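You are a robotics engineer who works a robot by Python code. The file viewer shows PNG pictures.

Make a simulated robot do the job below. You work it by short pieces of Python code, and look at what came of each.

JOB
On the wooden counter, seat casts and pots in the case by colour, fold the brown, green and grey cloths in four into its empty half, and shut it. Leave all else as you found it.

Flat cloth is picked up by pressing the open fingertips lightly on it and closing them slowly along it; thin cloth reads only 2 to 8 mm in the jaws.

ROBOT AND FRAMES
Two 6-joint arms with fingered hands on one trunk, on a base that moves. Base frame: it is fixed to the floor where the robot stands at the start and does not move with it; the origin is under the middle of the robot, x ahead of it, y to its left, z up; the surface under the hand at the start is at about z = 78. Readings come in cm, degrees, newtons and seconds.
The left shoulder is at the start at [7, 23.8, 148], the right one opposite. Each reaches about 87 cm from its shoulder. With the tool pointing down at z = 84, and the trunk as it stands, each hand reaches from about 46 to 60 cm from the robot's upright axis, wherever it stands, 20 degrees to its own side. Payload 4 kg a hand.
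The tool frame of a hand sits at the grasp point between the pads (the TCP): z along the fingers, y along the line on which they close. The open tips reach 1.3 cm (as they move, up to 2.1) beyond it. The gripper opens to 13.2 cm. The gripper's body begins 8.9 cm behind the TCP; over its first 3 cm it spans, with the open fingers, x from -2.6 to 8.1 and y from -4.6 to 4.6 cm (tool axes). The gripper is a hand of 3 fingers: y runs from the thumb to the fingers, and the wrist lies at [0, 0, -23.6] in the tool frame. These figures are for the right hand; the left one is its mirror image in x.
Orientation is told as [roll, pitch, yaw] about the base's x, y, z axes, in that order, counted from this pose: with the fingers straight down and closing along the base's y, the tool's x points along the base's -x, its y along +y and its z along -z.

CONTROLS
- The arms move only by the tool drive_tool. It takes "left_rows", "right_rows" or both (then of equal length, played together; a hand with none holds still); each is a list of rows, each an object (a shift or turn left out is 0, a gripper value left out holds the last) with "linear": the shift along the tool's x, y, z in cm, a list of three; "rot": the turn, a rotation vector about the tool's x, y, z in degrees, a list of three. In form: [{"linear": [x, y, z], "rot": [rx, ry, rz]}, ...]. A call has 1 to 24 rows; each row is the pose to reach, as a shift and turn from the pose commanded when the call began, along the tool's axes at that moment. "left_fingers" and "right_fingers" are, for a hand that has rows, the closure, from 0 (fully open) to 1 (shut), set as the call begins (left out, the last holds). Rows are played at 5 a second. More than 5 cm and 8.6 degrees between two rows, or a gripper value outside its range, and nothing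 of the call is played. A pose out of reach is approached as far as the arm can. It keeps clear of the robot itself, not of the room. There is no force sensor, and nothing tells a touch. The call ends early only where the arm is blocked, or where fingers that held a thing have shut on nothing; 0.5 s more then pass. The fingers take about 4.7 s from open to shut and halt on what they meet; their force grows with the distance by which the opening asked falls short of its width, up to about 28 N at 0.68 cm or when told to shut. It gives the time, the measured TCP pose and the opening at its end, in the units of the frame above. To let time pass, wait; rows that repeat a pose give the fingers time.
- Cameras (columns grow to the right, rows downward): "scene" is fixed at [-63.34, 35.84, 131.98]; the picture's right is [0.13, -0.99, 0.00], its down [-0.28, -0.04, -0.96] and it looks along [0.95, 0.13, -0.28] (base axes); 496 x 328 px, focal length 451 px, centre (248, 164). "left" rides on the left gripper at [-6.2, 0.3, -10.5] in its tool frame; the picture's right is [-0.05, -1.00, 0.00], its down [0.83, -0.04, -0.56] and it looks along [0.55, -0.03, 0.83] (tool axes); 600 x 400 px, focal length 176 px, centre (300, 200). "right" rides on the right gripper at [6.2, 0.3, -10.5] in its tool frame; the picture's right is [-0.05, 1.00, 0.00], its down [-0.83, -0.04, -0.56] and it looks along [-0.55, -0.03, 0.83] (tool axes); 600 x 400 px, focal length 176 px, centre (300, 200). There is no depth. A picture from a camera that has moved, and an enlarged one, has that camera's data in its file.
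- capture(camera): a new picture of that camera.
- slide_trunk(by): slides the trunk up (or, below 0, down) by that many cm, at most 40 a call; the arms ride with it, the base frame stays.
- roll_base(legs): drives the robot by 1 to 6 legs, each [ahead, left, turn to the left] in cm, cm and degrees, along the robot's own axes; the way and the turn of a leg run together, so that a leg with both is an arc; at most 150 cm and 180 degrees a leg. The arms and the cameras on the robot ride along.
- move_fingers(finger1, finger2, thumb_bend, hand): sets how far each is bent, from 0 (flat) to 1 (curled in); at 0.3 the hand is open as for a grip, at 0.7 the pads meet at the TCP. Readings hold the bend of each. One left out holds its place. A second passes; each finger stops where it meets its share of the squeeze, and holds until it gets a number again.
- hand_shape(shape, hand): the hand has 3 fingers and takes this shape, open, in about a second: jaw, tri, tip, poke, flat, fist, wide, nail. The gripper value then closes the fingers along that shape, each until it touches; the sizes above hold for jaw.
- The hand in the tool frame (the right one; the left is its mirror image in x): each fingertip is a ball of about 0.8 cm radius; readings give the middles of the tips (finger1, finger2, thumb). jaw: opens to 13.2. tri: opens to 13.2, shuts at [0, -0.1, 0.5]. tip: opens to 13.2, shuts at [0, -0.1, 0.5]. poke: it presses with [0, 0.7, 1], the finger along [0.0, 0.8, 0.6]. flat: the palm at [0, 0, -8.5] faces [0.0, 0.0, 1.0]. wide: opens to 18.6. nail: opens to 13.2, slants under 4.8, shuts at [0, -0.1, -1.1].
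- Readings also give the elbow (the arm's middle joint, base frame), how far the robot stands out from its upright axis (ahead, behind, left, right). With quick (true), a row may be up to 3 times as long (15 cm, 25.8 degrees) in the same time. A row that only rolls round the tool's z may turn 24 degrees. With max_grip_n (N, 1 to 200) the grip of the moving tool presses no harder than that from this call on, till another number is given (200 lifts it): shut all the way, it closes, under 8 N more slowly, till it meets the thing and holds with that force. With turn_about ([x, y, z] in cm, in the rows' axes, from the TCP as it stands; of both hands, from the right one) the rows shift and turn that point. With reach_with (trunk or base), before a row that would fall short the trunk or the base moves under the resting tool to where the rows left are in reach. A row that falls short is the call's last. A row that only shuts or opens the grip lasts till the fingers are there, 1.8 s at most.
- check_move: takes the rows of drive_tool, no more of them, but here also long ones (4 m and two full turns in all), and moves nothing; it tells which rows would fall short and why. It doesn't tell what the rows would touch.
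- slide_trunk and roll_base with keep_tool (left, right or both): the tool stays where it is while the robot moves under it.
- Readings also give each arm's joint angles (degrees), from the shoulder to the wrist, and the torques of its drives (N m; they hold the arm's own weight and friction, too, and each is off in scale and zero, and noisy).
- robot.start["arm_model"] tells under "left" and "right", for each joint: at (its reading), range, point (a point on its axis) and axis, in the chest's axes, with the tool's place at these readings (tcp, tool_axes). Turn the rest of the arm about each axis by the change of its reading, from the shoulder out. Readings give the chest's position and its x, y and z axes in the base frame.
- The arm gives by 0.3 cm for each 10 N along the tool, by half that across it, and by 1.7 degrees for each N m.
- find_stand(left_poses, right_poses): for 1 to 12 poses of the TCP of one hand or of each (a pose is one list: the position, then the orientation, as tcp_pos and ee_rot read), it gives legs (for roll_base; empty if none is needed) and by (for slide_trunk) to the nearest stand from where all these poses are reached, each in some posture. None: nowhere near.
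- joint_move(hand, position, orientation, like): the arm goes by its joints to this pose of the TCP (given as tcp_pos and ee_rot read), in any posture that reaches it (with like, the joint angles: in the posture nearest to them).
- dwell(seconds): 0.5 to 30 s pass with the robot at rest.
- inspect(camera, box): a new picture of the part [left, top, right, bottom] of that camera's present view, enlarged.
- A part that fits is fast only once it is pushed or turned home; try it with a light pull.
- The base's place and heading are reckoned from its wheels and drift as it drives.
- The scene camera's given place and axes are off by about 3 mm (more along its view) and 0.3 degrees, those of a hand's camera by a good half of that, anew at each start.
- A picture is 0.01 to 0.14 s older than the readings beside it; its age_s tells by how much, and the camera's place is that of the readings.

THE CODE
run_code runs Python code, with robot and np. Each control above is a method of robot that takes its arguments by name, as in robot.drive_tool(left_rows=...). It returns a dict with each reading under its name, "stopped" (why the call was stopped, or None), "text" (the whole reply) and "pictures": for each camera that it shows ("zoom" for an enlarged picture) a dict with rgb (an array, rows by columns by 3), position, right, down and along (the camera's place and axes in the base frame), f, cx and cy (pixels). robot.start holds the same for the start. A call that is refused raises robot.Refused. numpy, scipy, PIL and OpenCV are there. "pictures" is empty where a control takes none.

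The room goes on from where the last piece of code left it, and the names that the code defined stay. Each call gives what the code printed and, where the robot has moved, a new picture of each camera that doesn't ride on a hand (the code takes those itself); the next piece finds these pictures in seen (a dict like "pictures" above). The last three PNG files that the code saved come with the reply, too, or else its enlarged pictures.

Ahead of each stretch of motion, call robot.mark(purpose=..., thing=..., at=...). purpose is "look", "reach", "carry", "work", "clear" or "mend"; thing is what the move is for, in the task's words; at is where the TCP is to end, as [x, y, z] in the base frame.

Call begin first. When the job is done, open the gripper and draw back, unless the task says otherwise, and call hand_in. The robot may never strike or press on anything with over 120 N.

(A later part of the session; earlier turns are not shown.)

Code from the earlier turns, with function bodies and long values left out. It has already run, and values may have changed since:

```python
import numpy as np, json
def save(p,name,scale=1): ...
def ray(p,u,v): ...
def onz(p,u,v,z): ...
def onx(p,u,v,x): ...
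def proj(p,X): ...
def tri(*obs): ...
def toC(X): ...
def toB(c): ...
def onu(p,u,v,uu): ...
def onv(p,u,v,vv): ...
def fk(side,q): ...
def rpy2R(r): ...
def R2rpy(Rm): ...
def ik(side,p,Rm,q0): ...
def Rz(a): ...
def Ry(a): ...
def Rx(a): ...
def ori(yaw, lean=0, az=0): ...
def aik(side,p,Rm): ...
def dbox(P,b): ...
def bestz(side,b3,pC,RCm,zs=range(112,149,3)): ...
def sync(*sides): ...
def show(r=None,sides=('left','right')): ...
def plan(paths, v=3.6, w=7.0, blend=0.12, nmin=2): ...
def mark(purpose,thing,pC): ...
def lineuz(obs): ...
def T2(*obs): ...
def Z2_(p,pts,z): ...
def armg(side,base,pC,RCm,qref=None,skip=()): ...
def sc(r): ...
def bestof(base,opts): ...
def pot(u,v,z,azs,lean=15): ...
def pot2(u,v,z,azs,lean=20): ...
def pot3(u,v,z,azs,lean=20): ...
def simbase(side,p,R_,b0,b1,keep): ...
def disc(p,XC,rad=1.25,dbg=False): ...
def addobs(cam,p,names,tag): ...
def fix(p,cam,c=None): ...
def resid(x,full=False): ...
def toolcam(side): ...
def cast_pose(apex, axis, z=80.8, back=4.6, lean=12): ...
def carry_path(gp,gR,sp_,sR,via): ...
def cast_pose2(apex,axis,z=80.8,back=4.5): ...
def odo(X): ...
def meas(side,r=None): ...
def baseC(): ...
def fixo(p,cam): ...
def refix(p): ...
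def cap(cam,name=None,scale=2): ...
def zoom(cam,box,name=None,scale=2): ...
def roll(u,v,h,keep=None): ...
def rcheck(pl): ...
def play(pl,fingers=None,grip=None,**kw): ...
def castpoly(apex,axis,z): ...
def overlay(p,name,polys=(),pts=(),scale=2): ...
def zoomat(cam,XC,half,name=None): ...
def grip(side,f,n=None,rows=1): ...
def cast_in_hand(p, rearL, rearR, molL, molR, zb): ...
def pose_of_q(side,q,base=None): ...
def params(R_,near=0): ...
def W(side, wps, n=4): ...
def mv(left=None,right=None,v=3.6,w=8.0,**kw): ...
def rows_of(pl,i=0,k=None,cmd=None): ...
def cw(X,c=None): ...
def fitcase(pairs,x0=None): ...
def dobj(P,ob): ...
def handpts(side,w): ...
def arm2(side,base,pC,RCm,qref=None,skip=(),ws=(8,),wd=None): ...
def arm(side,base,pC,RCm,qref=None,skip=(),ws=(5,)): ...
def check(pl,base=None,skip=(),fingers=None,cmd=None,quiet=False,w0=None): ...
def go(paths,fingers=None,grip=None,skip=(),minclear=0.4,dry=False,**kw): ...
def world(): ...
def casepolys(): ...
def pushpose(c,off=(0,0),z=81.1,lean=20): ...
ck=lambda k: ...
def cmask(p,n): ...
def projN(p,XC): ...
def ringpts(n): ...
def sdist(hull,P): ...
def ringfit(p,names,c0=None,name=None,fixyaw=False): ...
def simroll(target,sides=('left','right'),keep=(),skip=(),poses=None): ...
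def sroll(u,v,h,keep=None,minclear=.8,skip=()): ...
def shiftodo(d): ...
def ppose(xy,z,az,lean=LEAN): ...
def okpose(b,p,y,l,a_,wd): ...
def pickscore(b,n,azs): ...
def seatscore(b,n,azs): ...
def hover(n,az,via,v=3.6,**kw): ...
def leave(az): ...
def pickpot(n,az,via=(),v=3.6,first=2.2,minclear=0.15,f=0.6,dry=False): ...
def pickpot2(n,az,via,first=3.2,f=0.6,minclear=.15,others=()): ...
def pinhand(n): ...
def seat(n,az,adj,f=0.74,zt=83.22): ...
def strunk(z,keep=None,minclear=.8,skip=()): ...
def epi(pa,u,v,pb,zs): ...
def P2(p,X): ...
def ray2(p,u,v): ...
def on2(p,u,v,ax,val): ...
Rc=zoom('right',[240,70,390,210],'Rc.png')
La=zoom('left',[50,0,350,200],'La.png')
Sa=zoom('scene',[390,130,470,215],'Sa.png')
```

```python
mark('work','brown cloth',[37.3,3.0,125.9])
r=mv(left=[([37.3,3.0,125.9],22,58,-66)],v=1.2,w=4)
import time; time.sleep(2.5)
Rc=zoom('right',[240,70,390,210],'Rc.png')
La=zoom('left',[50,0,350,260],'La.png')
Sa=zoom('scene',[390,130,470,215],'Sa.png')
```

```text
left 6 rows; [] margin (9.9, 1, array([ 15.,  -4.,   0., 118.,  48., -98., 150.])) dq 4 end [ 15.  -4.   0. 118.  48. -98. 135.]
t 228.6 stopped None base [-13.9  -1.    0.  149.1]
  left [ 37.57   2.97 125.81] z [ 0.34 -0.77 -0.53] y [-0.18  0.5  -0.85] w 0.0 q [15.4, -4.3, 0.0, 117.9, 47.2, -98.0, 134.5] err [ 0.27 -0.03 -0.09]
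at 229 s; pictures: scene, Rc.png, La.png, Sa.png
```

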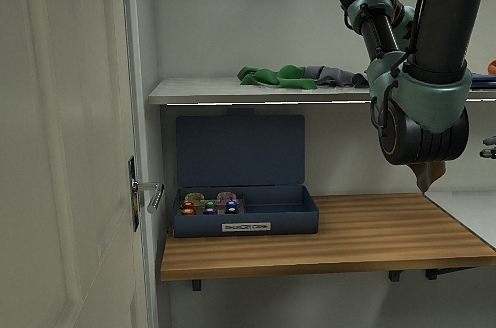

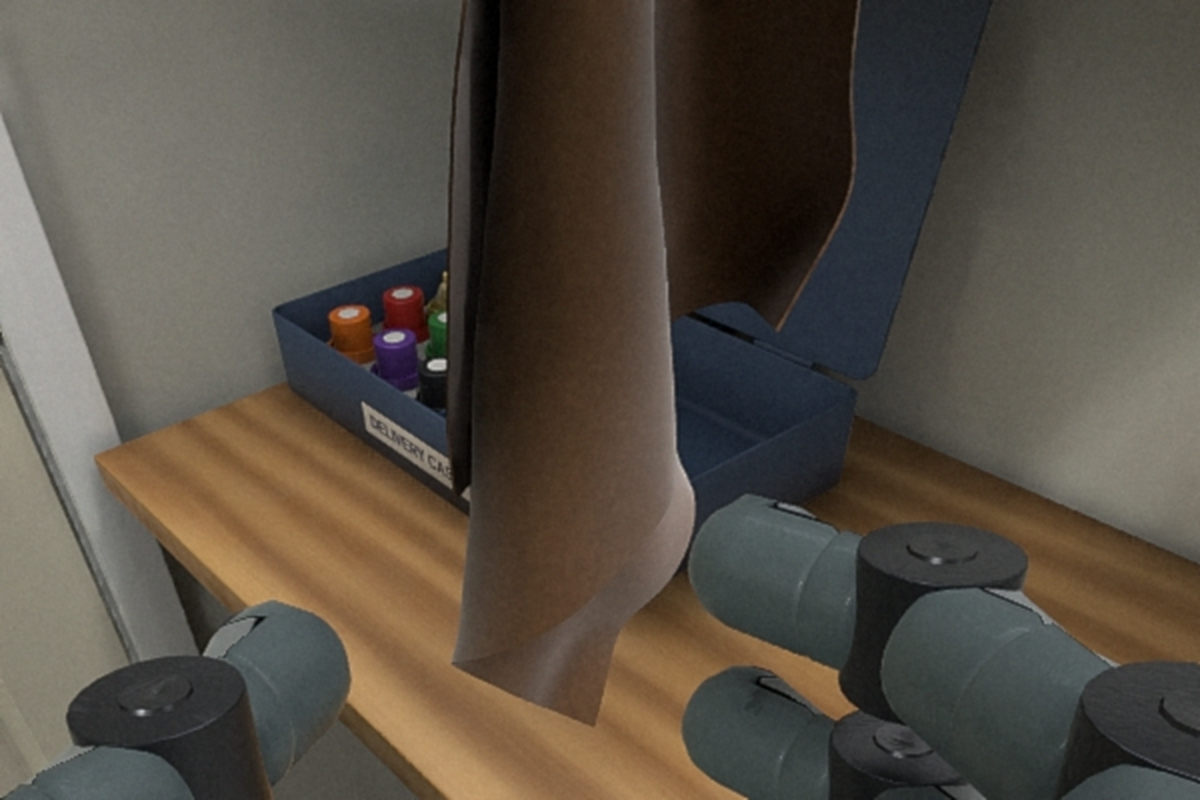

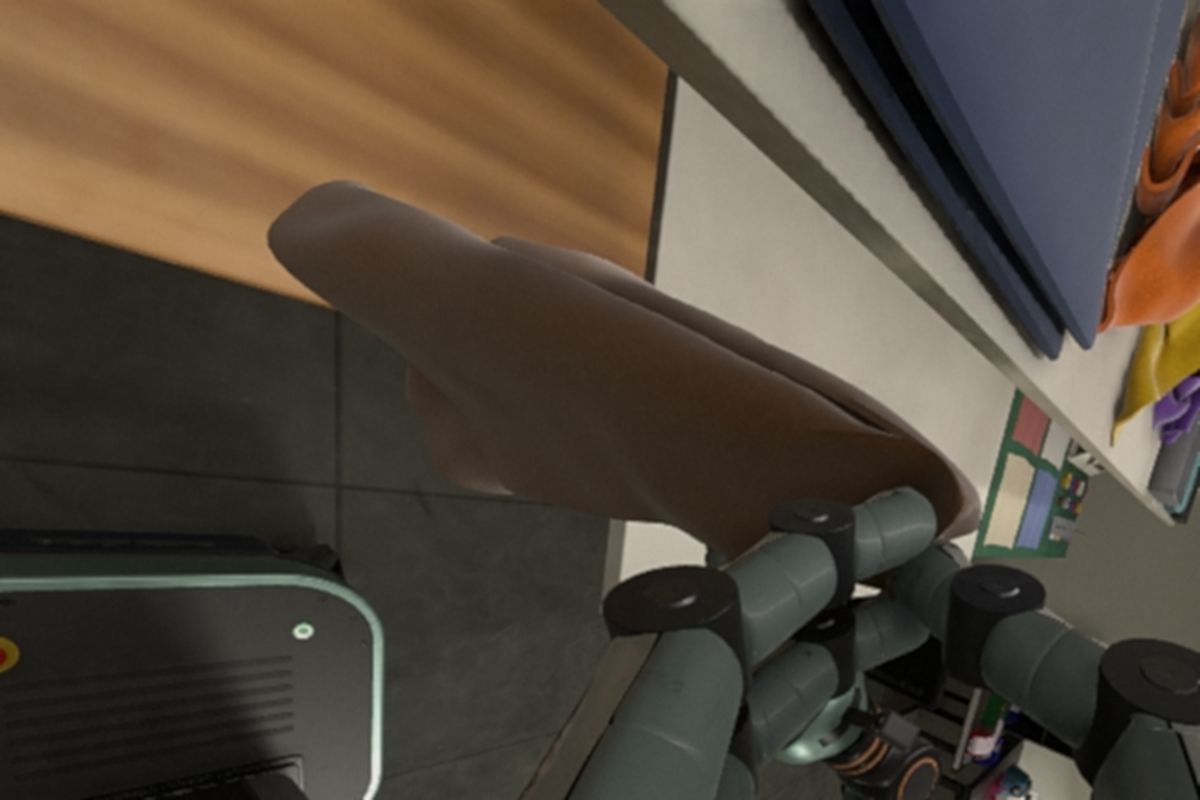

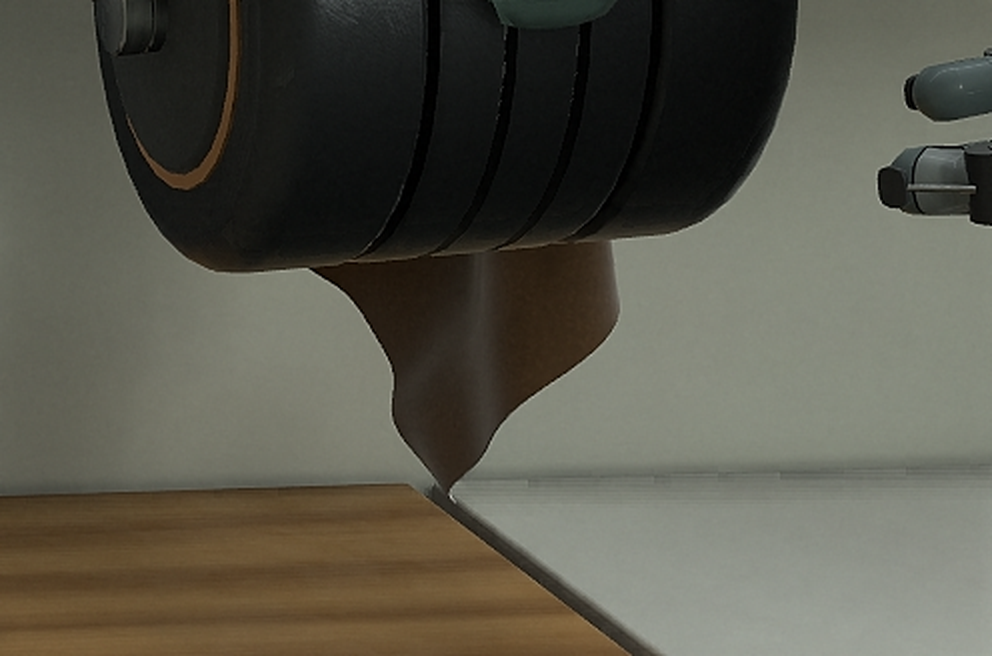

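```python
Rc=zoom('right',[240,70,390,210],'Rc.png')
for z in (110,109,108,107,106,105):
    X=on2(Rc,780,330,2,z); print(np.round(X,1),np.round(np.linalg.norm(X-meas('left')[0]),1),P2(Sa,X),P2(La,X))
```

```text
[ 37.6  -5.6 110. ] 18.0 [753.  36.] [723. 485.]
[ 39.5  -4.2 109. ] 18.4 [668.  57.] [691. 438.]
[ 41.3  -2.8 108. ] 19.1 [586.  78.] [655. 386.]
[ 43.1  -1.4 107. ] 20.1 [507.  97.] [616. 329.]
[ 44.9  -0.  106. ] 21.3 [431. 116.] [573. 265.]
[ 46.7   1.4 105. ] 22.8 [358. 134.] [525. 194.]
at 229 s; pictures: Rc.png
```

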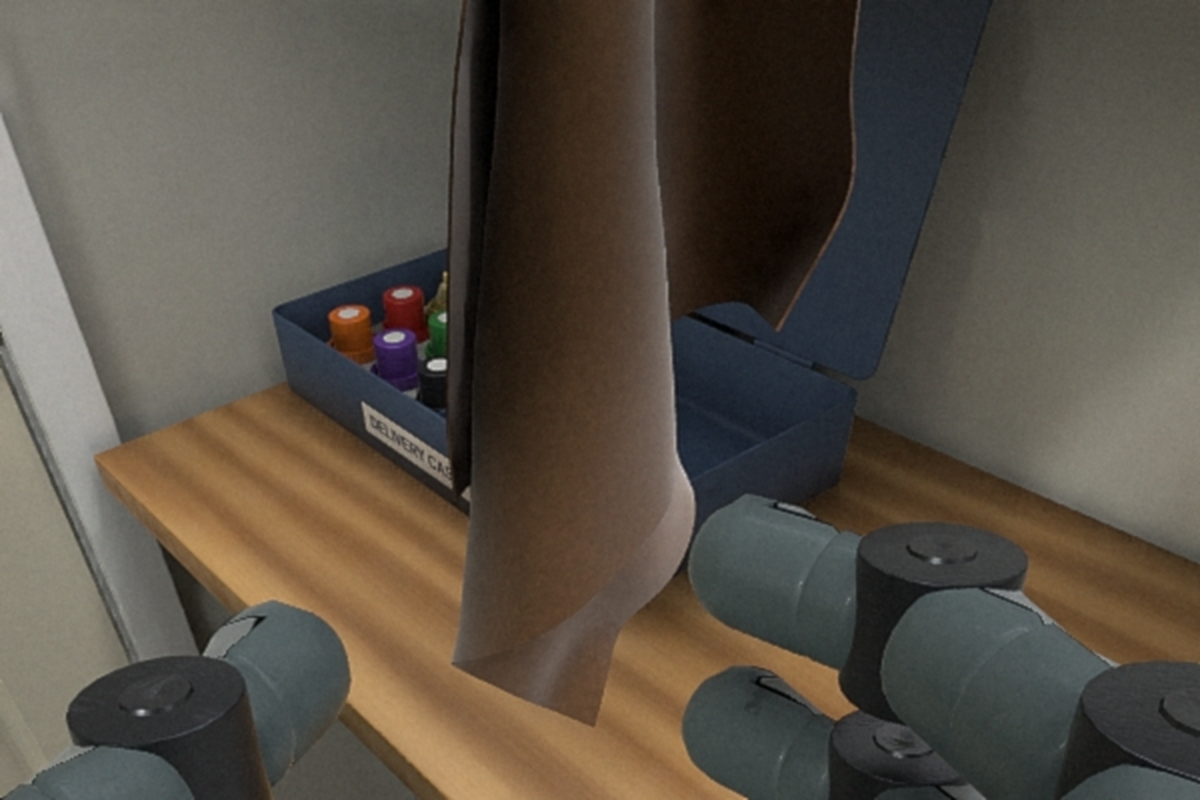

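```python
mark('reach','brown cloth',[42,-2,108.5])
r=mv(right=[([39.3,-9.0,108.8],-113,78,67)],v=2.2)
Re=zoom('right',[230,70,380,210],'Re.png')
```

```text
right 6 rows; [] margin (22.6, 1, array([-18.,   2.,   0., 106.,  79., -53.,   6.])) dq 6 end [  5.   8.   0.  82.  86. -68.   3.]
t 230.8 stopped None base [-13.8  -1.    0.  149.1]
  right [ 39.52  -9.17 108.76] z [ 0.38  0.9  -0.21] y [ 0.92 -0.39  0.  ] w 4.15 q [5.5, 8.4, 0.0, 82.6, 86.2, -68.3, 2.6] err [ 0.22 -0.17 -0.04]
at 232 s; pictures: scene, Re.png
```

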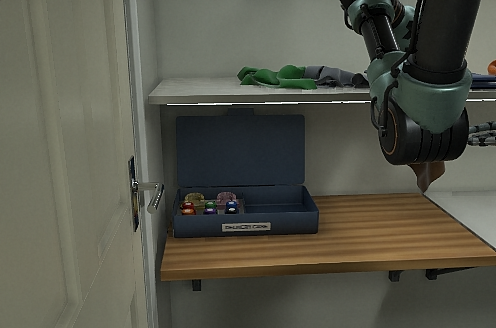

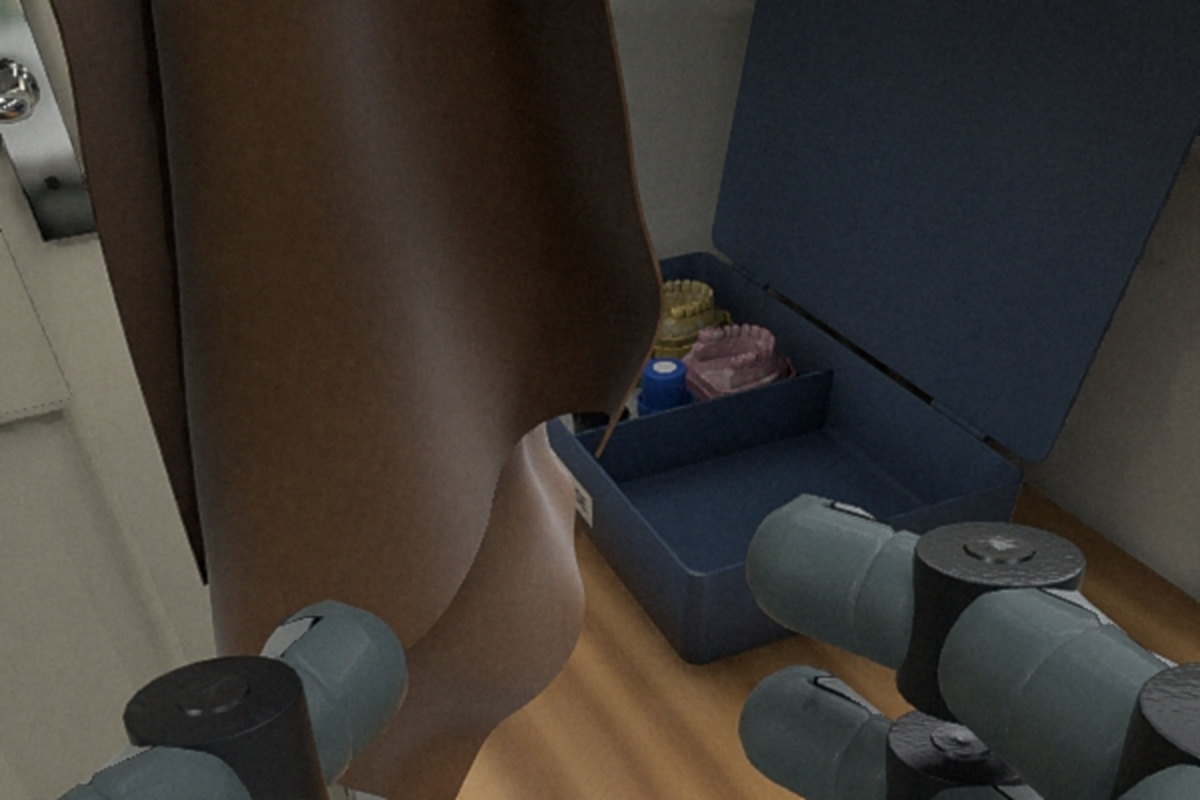

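```python
print(T2((Rc,780,330),(Re,598,457)))
print(T2((Rc,853,160),(Re,661,290)))
print(T2((Rc,745,303),(Re,585,412)))
print(T2((Rc,455,663),(Re,330,790)), T2((Rc,459,492),(Re,205,584)))
```

```text
(array([ 43.7 ,  -0.98, 106.62]), [0.04, 0.04])
(array([ 44.86,  -1.31, 109.8 ]), [0.08, 0.08])
(array([ 44.06,   0.42, 106.78]), [0.02, 0.02])
(array([36.83,  2.67, 97.53]), [0.85, 0.85]) (array([ 35.76,   0.55, 105.23]), [0.05, 0.05])
at 232 s; pictures: none, as the robot has not moved
```

```python
r=mv(right=[([42.6,-4.2,108.9],-110,78,70),([44.05,0.1,108.3],-110,78,70)],v=2.0,fingers={'right':0.79})
Rf=zoom('right',[240,120,370,230],'Rf.png')
```

```text
right 7 rows; [] margin (10.3, 7, array([ 17.,  -4.,   0.,  67.,  76., -68.,  -1.])) dq 4 end [ 17.  -4.   0.  67.  76. -68.  -1.]
t 233.5 stopped None base [-13.8  -0.9   0.  149.1]
  right [ 44.28   0.06 108.2 ] z [ 0.34  0.92 -0.2 ] y [ 0.94 -0.35 -0.  ] w 2.65 q [16.7, -3.8, 0.0, 67.5, 76.0, -67.6, -1.4] err [ 0.23 -0.04 -0.1 ]
at 234 s; pictures: scene, Rf.png
```

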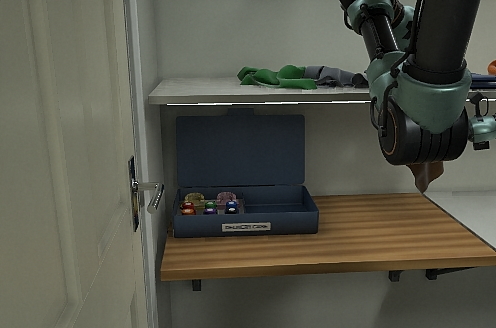

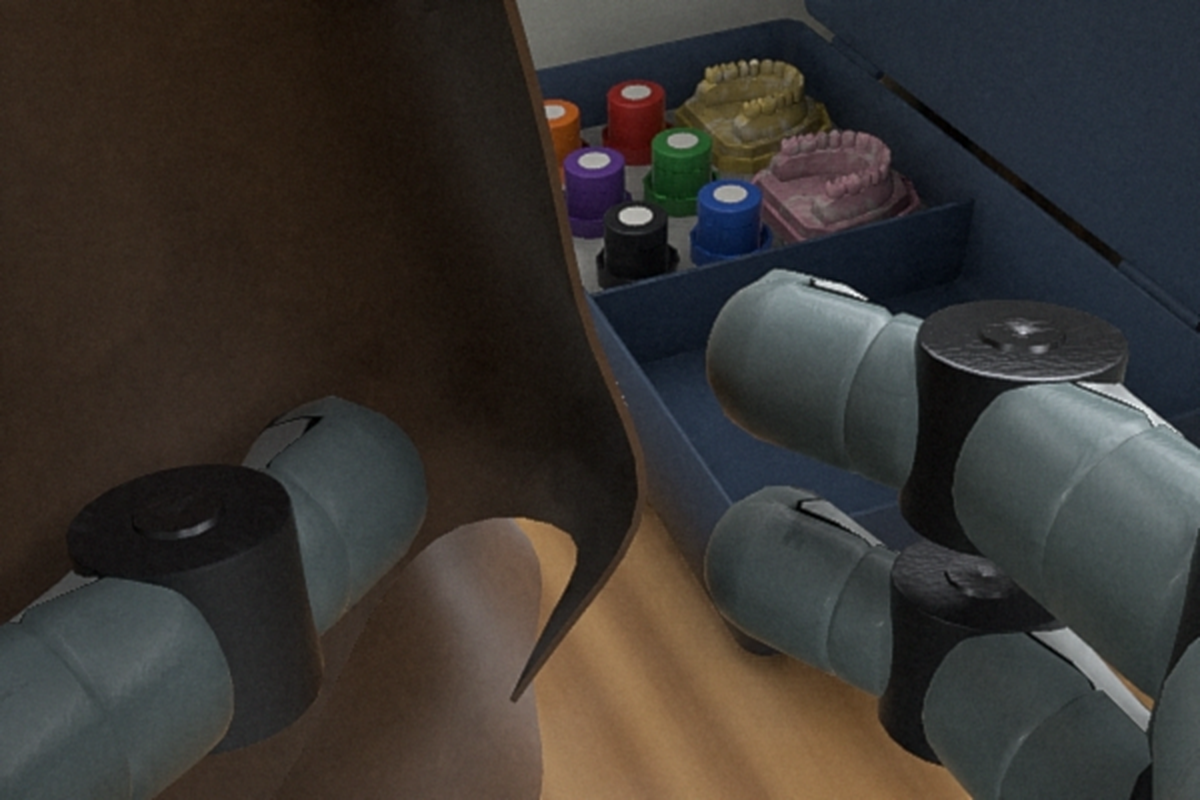

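```python
grip('right',1,25)
Rf=zoom('right',[240,120,370,230],'Rf.png')
```

```text
t 236.4 right w 0.0 tips [[1.15, 0.29, 0.61], [-1.27, 0.18, 0.51], [0.01, -0.52, 0.42]] pos [ 44.27   0.06 108.2 ]
at 237 s; pictures: scene, Rf.png
```

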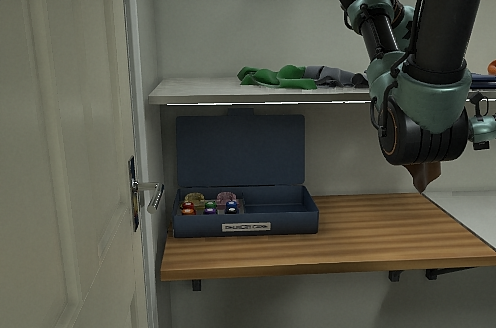

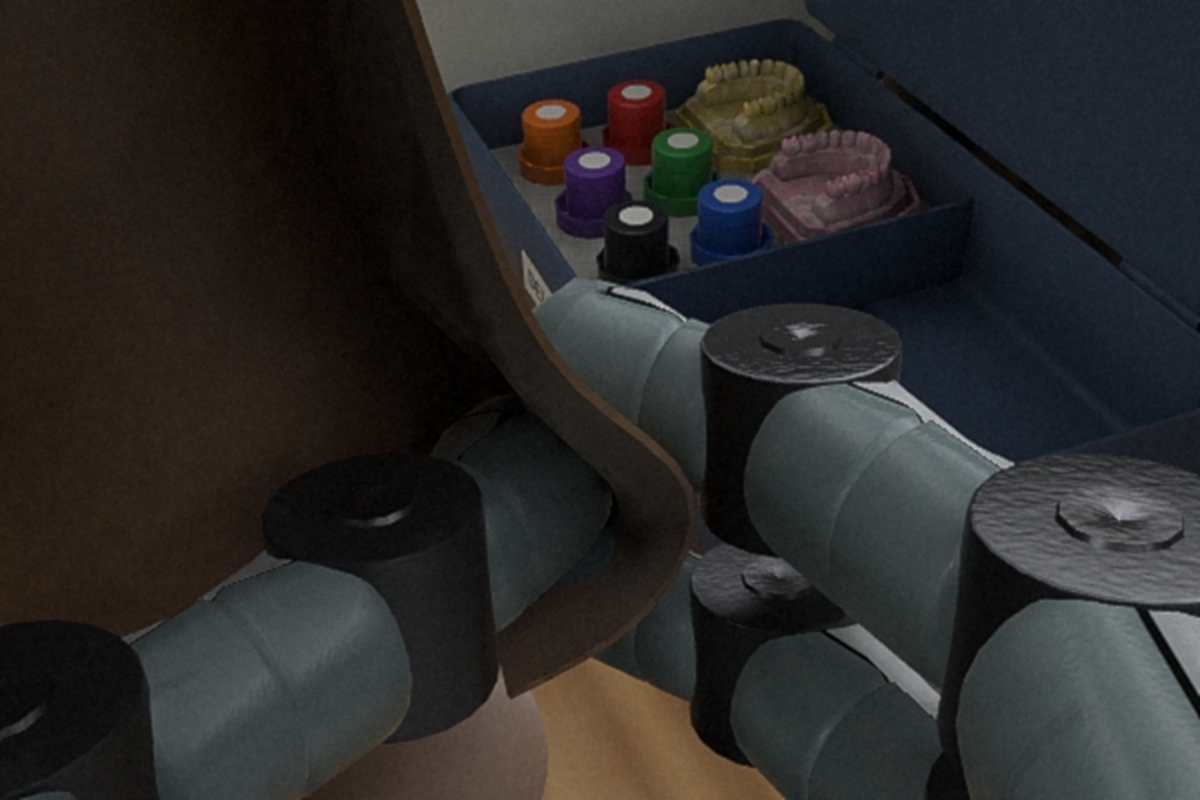

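```python
mark('work','brown cloth',[38,12.8,114.5])
r=mv(left=[([38,12.8,114.5],-90,20,-60)],right=[([38,-6.6,114.5],-90,30,70)],v=2.5,w=8)
time.sleep(2)
Sa=zoom('scene',[340,100,496,240],'Sa.png'); La=cap('left','La.png'); Ra=cap('right','Ra.png')
```

```text
left 16 rows; [] margin (-0.6, 15, array([  20.,   -6.,    0.,  107.,   14., -116.,   12.])) dq 10 end [  20.   -6.    0.  106.   12. -116.    8.]
right 16 rows; [] margin (-11.3, 16, array([  18.,  -15.,    0.,  104.,   14., -110.,   10.])) dq 6 end [  18.  -15.    0.  104.   14. -110.   10.]
NOT RUN: right hand would fall short: row 13, 14, 15, 16 (row 13: the arm would meet the robot's body; short by 0.8 cm and 4.0 degrees; no clear posture reaches the last pose from here; it does with the base 7.1 cm ahead and 7.1 to the left; it does with the tool turned by [8.0, 11.0, 7.0] degrees about the base axes; with reach_with the robot looks for a place from which the rows are in reach)
at 237 s; pictures: scene, Sa.png, La.png, Ra.png
```

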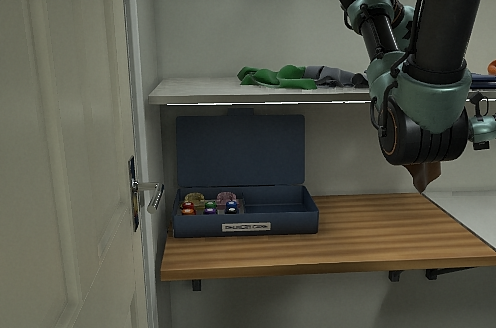

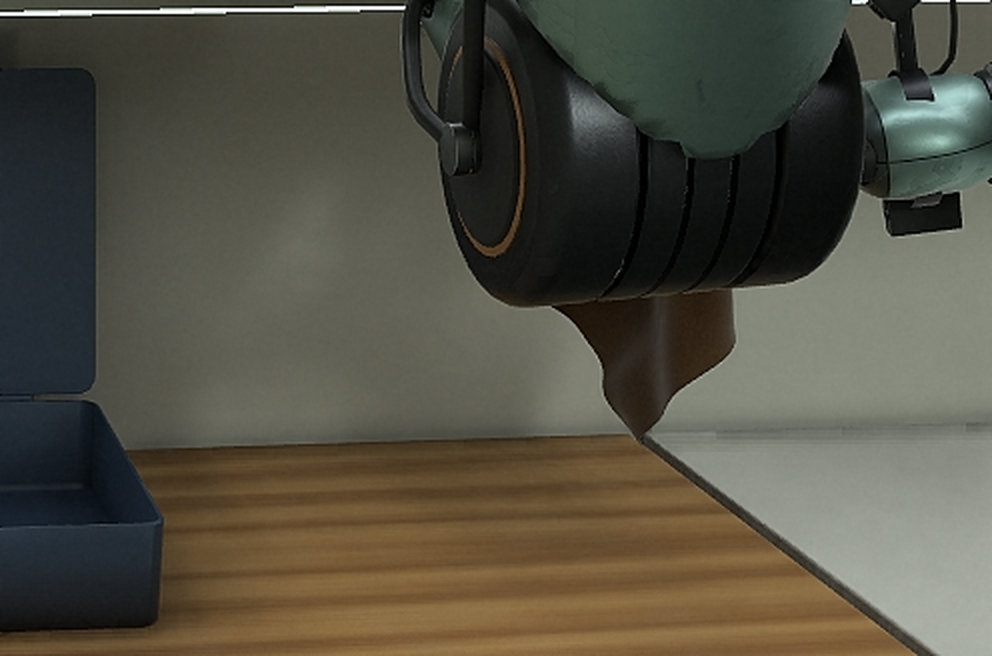

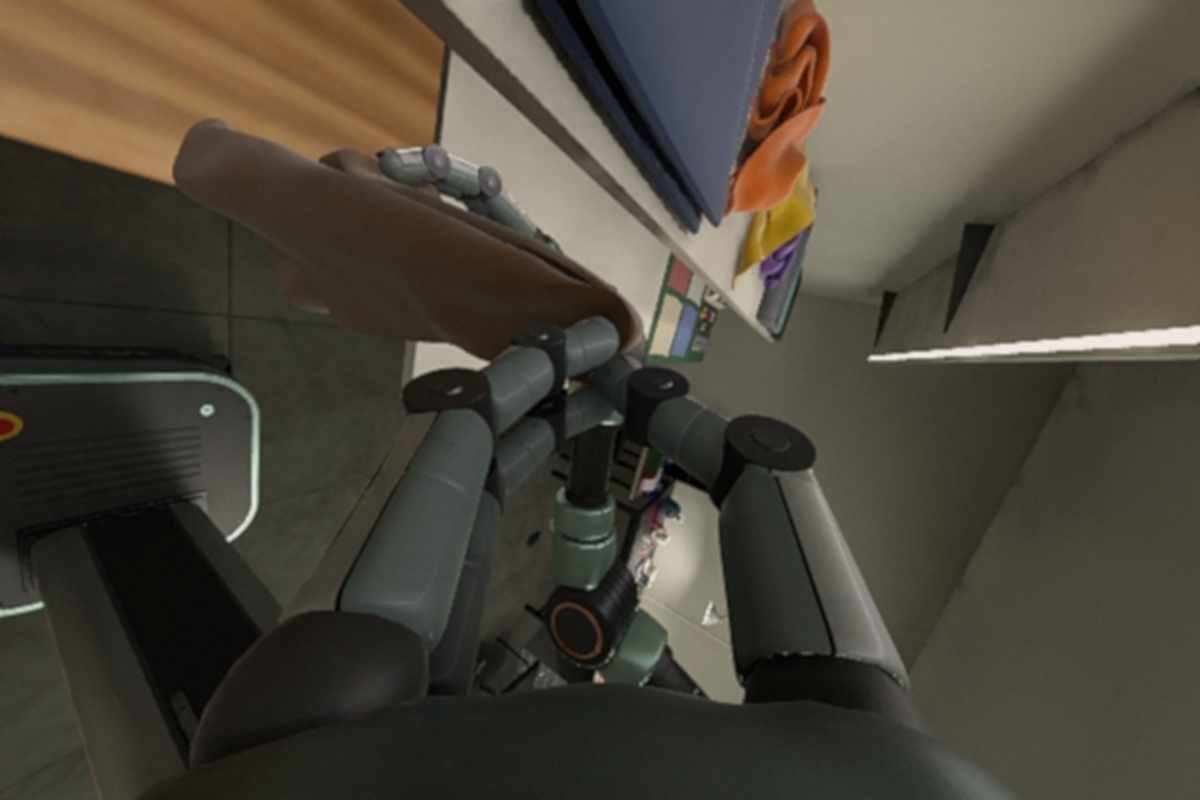

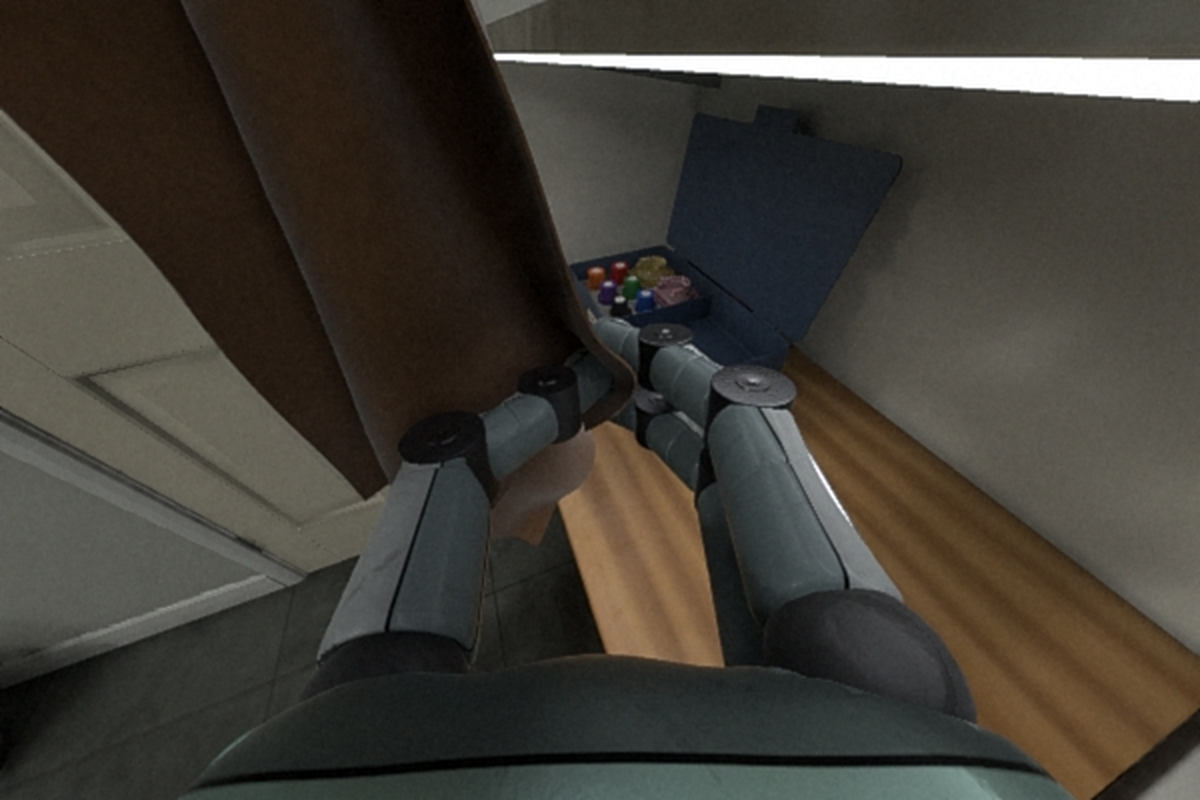

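```python
def chk(side,base,p,y,l,a,skip=()):
    o=arm(side,np.array(base,float),np.array(p,float),ori(y,l,a),skip=skip)
    return o
print(chk('left',[-13.9,-1,0,149.1],[38,8.8,114.5],-90,30,-70))
print(chk('right',[-13.9,-1,0,149.1],[38,-10.6,114.5],-90,30,70))
for base in ([0,3,0,122],[2,3,0,124]):
  for u,z in ((52,87.5),(66,86),(58,88),(47,80)):
    for l,a in ((30,70),(25,80)):
        print(base,u,z,l,a,chk('left',base,[u,12.8,z],-90,l,-a), chk('right',base,[u,-6.8,z],-90,l,a))
```

```text
(array([  19.,   -6.,    0.,  105.,   24., -110.,   12.]), 4.6, 5.15, ('shelf', 'f1'))
(array([  19.,   -7.,    0.,  105.,   23., -110.,   12.]), 4.6, 5.15, ('shelf', 'f1'))
[0, 3, 0, 122] 52 87.5 30 70 (array([  19.,   -6.,    0.,  105.,   24., -110.,   12.]), 4.5, 3.09, ('led', 'wrist')) (array([  19.,   -6.,    0.,  105.,   23., -111.,   12.]), 4.5, 3.09, ('led', 'wrist'))
[0, 3, 0, 122] 52 87.5 25 80 (array([  24.,   -8.,    0.,  100.,   19., -116.,   12.]), -1.3, 2.07, ('led', 'wrist')) (array([  24.,   -8.,    0.,  100.,   19., -116.,   12.]), -1.2, 2.07, ('led', 'wrist'))
[0, 3, 0, 122] 66 86 30 70 (array([ 43.,  -3.,   0.,  63.,  25., -93.,   6.]), 19.8, 4.92, ('shelf', 'wrist')) (array([ 43.,  -4.,   0.,  63.,  25., -93.,   6.]), 19.5, -1.16, ('bracket', 'wrist'))
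[0, 3, 0, 122] 66 86 25 80 (array([ 49.,  -4.,   0.,  54.,  22., -96.,   7.]), 18.7, 3.97, ('shelf', 'wrist')) (array([ 49.,  -5.,   0.,  54.,  21., -96.,   7.]), 18.4, -0.21, ('bracket', 'wrist'))
[0, 3, 0, 122] 58 88 30 70 (array([  29.,   -4.,    0.,   90.,   25., -106.,   12.]), 9.1, 2.67, ('led', 'wrist')) (array([  29.,   -5.,    0.,   90.,   24., -106.,   11.]), 9.1, 0.49, ('bracket', 'wrist'))
[0, 3, 0, 122] 58 88 25 80 (array([  34.,   -6.,    0.,   84.,   21., -111.,   12.]), 4.2, 1.97, ('shelf', 'wrist')) (array([  34.,   -6.,    0.,   84.,   20., -111.,   12.]), 4.3, 0.09, ('bracket', 'wrist'))
[0, 3, 0, 122] 47 80 30 70 (array([   5.,   -6.,    0.,  108.,   22., -102.,    7.]), 5.2, 0.19, ('counter', 'th0')) (array([   5.,   -7.,    0.,  108.,   22., -102.,    7.]), 3.8, 0.19, ('counter', 'th0'))
[0, 3, 0, 122] 47 80 25 80 (array([  10.,   -8.,    0.,  104.,   17., -108.,    7.]), 0.8, 0.49, ('counter', 'f0')) (array([  10.,   -9.,    0.,  104.,   16., -108.,    7.]), -0.4, 0.49, ('counter', 'f0'))
[2, 3, 0, 124] 52 87.5 30 70 (array([  14.,   -6.,    0.,  107.,   23., -109.,   11.]), 5.3, 3.09, ('led', 'wrist')) (array([  14.,   -7.,    0.,  107.,   23., -109.,   11.]), 4.0, 3.09, ('led', 'wrist'))
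[2, 3, 0, 124] 52 87.5 25 80 (array([  19.,   -8.,    0.,  103.,   18., -115.,   11.]), -0.0, 2.07, ('led', 'wrist')) (array([  19.,   -9.,    0.,  103.,   18., -115.,   11.]), 0.0, 2.07, ('led', 'wrist'))
[2, 3, 0, 124] 66 86 30 70 (array([ 38.,  -3.,   0.,  68.,  25., -94.,   6.]), 19.7, 4.92, ('shelf', 'wrist')) (array([ 38.,  -4.,   0.,  68.,  25., -93.,   6.]), 19.3, -1.16, ('bracket', 'wrist'))
[2, 3, 0, 124] 66 86 25 80 (array([ 43.,  -5.,   0.,  60.,  21., -97.,   7.]), 17.9, 3.97, ('shelf', 'wrist')) (array([ 43.,  -5.,   0.,  60.,  21., -97.,   7.]), 18.0, -0.21, ('bracket', 'wrist'))
[2, 3, 0, 124] 58 88 30 70 (array([  24.,   -5.,    0.,   94.,   24., -105.,   11.]), 10.0, 2.67, ('led', 'wrist')) (array([  24.,   -5.,    0.,   94.,   24., -105.,   11.]), 10.0, 0.49, ('bracket', 'wrist'))
[2, 3, 0, 124] 58 88 25 80 (array([  29.,   -6.,    0.,   88.,   20., -110.,   11.]), 4.7, 1.97, ('shelf', 'wrist')) (array([  29.,   -7.,    0.,   88.,   20., -110.,   11.]), 4.8, 0.09, ('bracket', 'wrist'))
[2, 3, 0, 124] 47 80 30 70 (array([  1.,  -6.,   0., 109.,  22., -99.,   5.]), 4.8, 0.19, ('counter', 'th0')) (array([  1.,  -7.,   0., 109.,  21., -99.,   5.]), 3.4, 0.19, ('counter', 'th0'))
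[2, 3, 0, 124] 47 80 25 80 (array([   5.,   -9.,    0.,  106.,   17., -106.,    6.]), 0.2, 0.49, ('counter', 'f0')) (array([   5.,   -9.,    0.,  106.,   16., -106.,    6.]), -1.1, 0.49, ('counter', 'f0'))
at 237 s; pictures: none, as the robot has not moved
```

```python
r=mv(left=[([38,8.7,114.0],-90,30,-70)],right=[([38,-10.7,114.0],-90,30,70)],v=2.5,w=8)
if r:
    time.sleep(2)
    Sa=zoom('scene',[340,100,496,240],'Sa.png'); La=cap('left','La.png'); Ra=cap('right','Ra.png')
```

```text
left 16 rows; [] margin (5.2, 15, array([  18.,   -6.,    0.,  105.,   25., -110.,   16.])) dq 10 end [  18.   -6.    0.  105.   23. -110.   12.]
right 16 rows; [] margin (5.2, 16, array([  18.,   -6.,    0.,  105.,   23., -110.,   12.])) dq 6 end [  18.   -6.    0.  105.   23. -110.   12.]
t 240.8 stopped None base [-13.8  -1.    0.  149.1]
  left [ 38.27   8.68 113.9 ] z [ 0.17 -0.47 -0.87] y [0.98 0.04 0.17] w 0.0 q [18.6, -6.4, 0.0, 104.4, 23.2, -109.9, 11.8] err [ 0.27 -0.02 -0.1 ]
  right [ 38.21 -10.79 113.9 ] z [ 0.17  0.47 -0.87] y [ 0.99 -0.04  0.17] w 0.0 q [18.6, -5.9, 0.0, 104.5, 23.8, -110.0, 12.2] err [ 0.21 -0.09 -0.1 ]
at 243 s; pictures: scene, Sa.png, La.png, Ra.png
```

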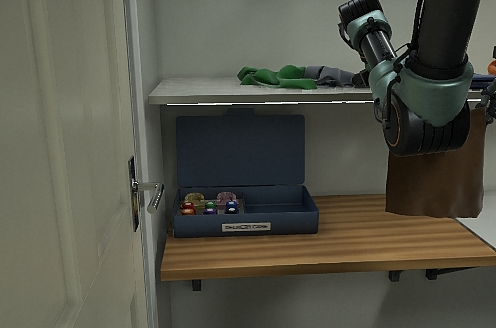

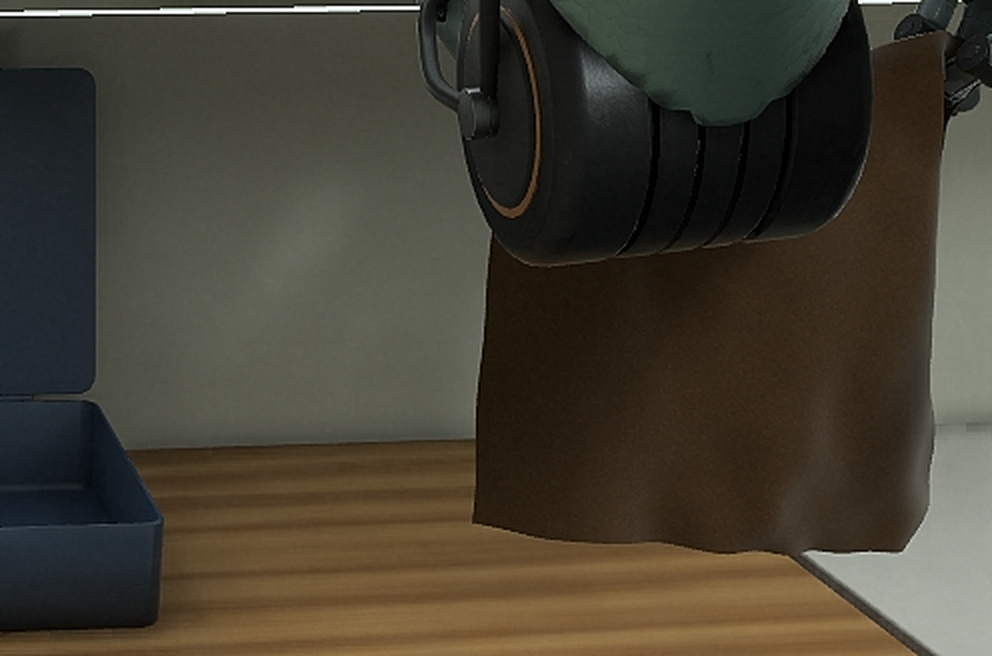

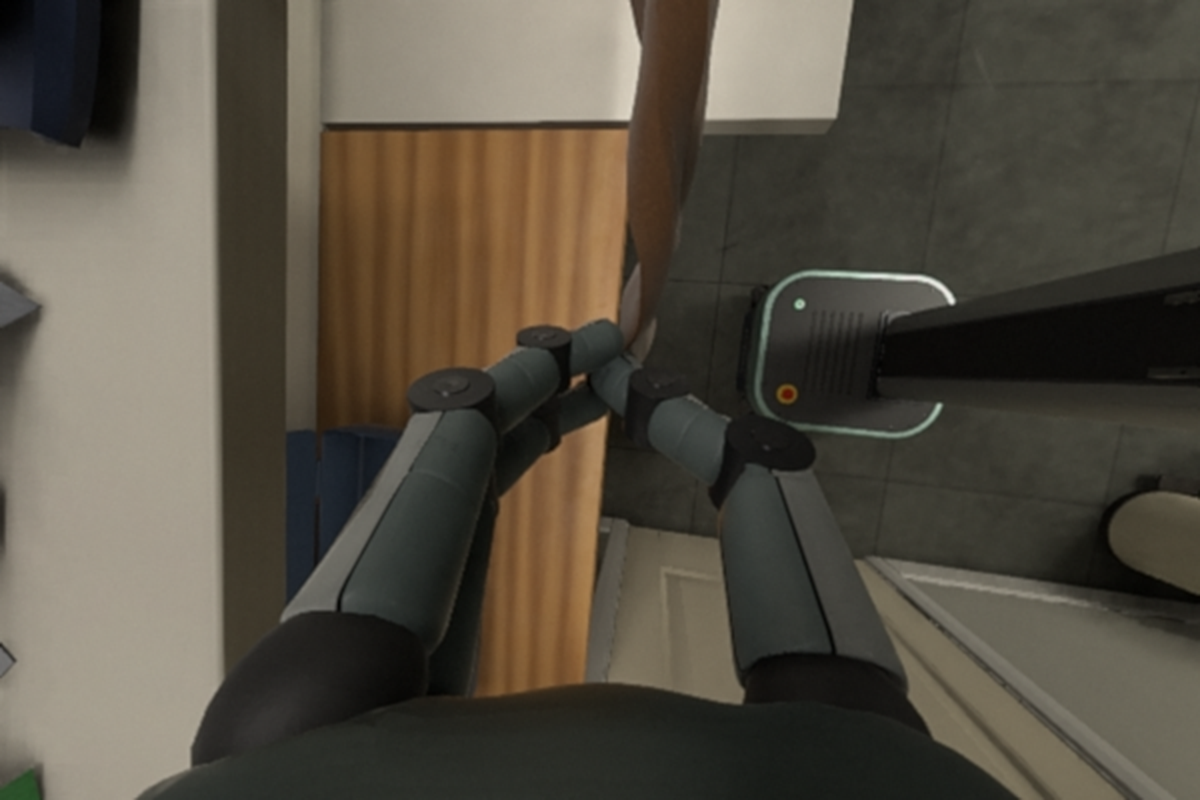

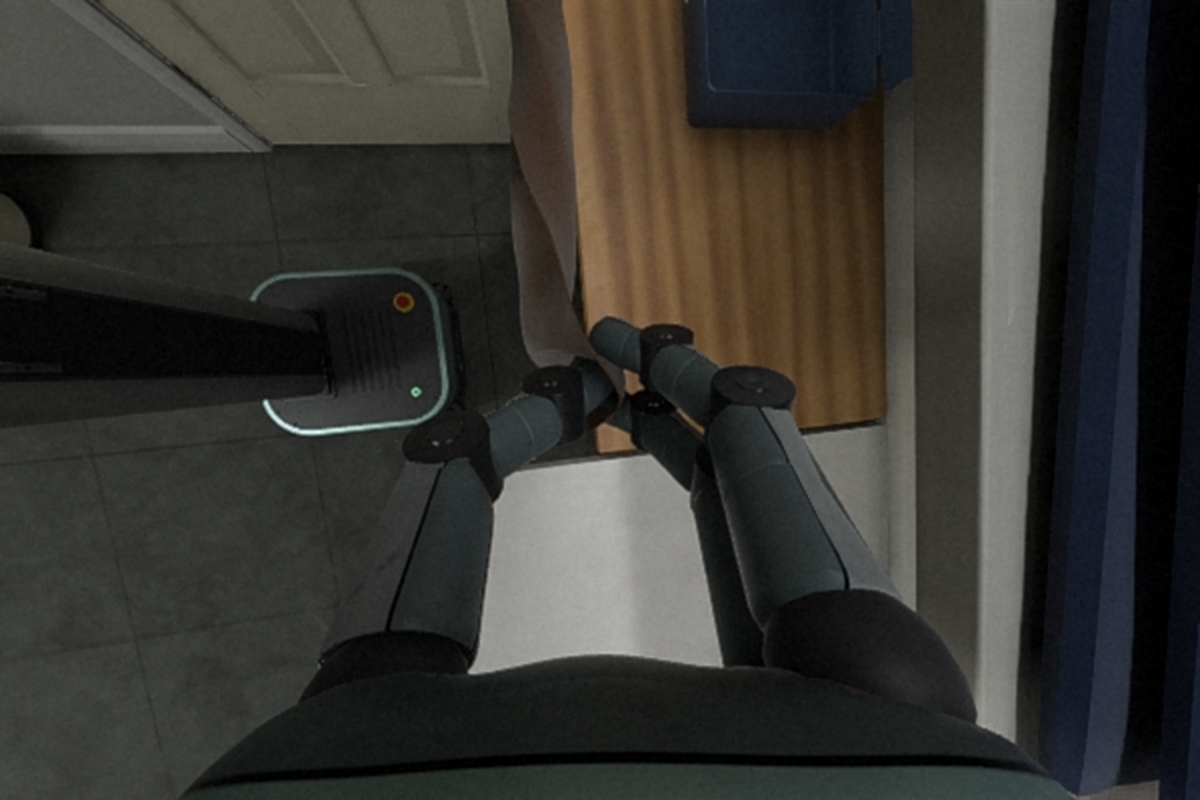

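```python
for uv in [(473,521),(903,550),(945,32),(492,240),(935,430),(875,48)]:
    print(uv,np.round(on2(Sa,*uv,0,38.2),1))
mark('work','brown cloth',[38,8.7,87.5])
r=strunk(122.7)
```

```text
(473, 521) [38.2 10.1 92.4]
(903, 550) [ 38.2 -12.   90. ]
(945, 32) [ 38.2 -10.2 115.9]
(492, 240) [ 38.2  10.4 106.5]
(935, 430) [ 38.2 -12.7  96.4]
(875, 48) [ 38.2  -6.9 115.2]
base move left [('shelf', 6.0, 'f2', np.float64(0.08)), ('led', 6.71, 'f2', np.float64(0.08)), ('counter', 8.37, 'f0', np.float64(1.0))] margin 5.2 end [38.    8.7  87.64]
base move right [('shelf', 6.0, 'f2', np.float64(0.08)), ('led', 6.71, 'f2', np.float64(0.08)), ('counter', 8.37, 'f0', np.float64(1.0))] margin 5.2 end [ 38.   -10.7   87.64]
t 246.7 stopped None base [-13.9  -0.9   0.  122.7]
  left [38.23  8.68 87.65] z [ 0.17 -0.47 -0.87] y [0.98 0.04 0.17] w 0.0 q [18.7, -6.4, 0.0, 104.4, 23.2, -109.9, 12.0] err [0. 0. 0.]
  right [ 38.13 -10.84  87.66] z [ 0.17  0.47 -0.87] y [ 0.99 -0.04  0.17] w 0.0 q [18.6, -5.8, 0.0, 104.6, 23.9, -110.1, 12.3] err [0. 0. 0.]
at 247 s; pictures: scene
```

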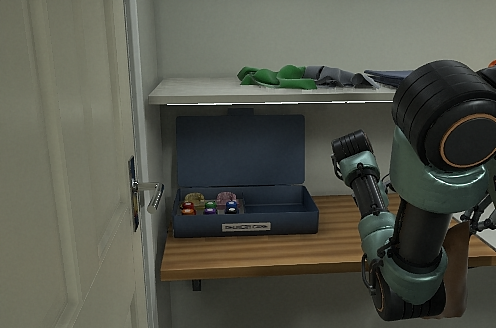

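```python
mark('work','brown cloth',[63,14.8,86])
r=sroll(1,5,0)
if r:
    r=mv(left=[([62.5,14.8,86],-90,30,-70)],right=[([62.5,-4.8,86],-90,30,70)],v=1.8)
La=cap('left','La.png'); Ra=cap('right','Ra.png')
```

```text
base move left [('led', 2.88, 'wrist', np.float64(1.0)), ('shelf', 3.28, 'wrist', np.float64(1.0)), ('cright', 5.3, 'f0', np.float64(1.0))] margin 5.4 end [53.09 14.61 87.65]
base move right [('led', 2.85, 'wrist', np.float64(1.0)), ('shelf', 3.25, 'wrist', np.float64(1.0)), ('bracket', 5.65, 'wrist', np.float64(1.0))] margin 5.2 end [52.99 -4.9  87.66]
t 248.8 stopped None base [  0.7   5.   -0.1 122.7]
  left [52.8  14.65 87.58] z [ 0.17 -0.47 -0.87] y [0.98 0.04 0.17] w 0.0 q [18.7, -6.3, 0.0, 104.3, 23.3, -109.8, 12.0] err [0. 0. 0.]
  right [52.68 -4.87 87.58] z [ 0.17  0.47 -0.87] y [ 0.98 -0.04  0.17] w 0.0 q [18.6, -5.9, 0.0, 104.5, 23.8, -110.0, 12.2] err [0. 0. 0.]
left 7 rows; [] margin (6.0, 1, array([  20.,   -6.,    0.,  103.,   24., -109.,   12.])) dq 6 end [ 34.  -4.   0.  77.  25. -98.   8.]
right 7 rows; [('bracket', 0.68, 'wrist', 6)] margin (5.8, 1, array([  19.,   -6.,    0.,  103.,   23., -109.,   12.])) dq 6 end [ 34.  -4.   0.  77.  24. -98.   8.]
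t 251.4 stopped None base [  0.8   5.   -0.1 122.7]
  left [62.53 14.81 86.03] z [ 0.17 -0.47 -0.87] y [0.98 0.04 0.17] w 0.0 q [34.0, -3.8, 0.0, 77.5, 24.8, -98.7, 8.5] err [0.03 0.01 0.03]
  right [62.52 -4.87 86.01] z [ 0.17  0.47 -0.86] y [ 0.98 -0.04  0.17] w 0.0 q [33.9, -3.8, 0.0, 77.5, 24.9, -98.5, 8.3] err [ 0.02 -0.07  0.01]
at 251 s; pictures: scene, La.png, Ra.png
```

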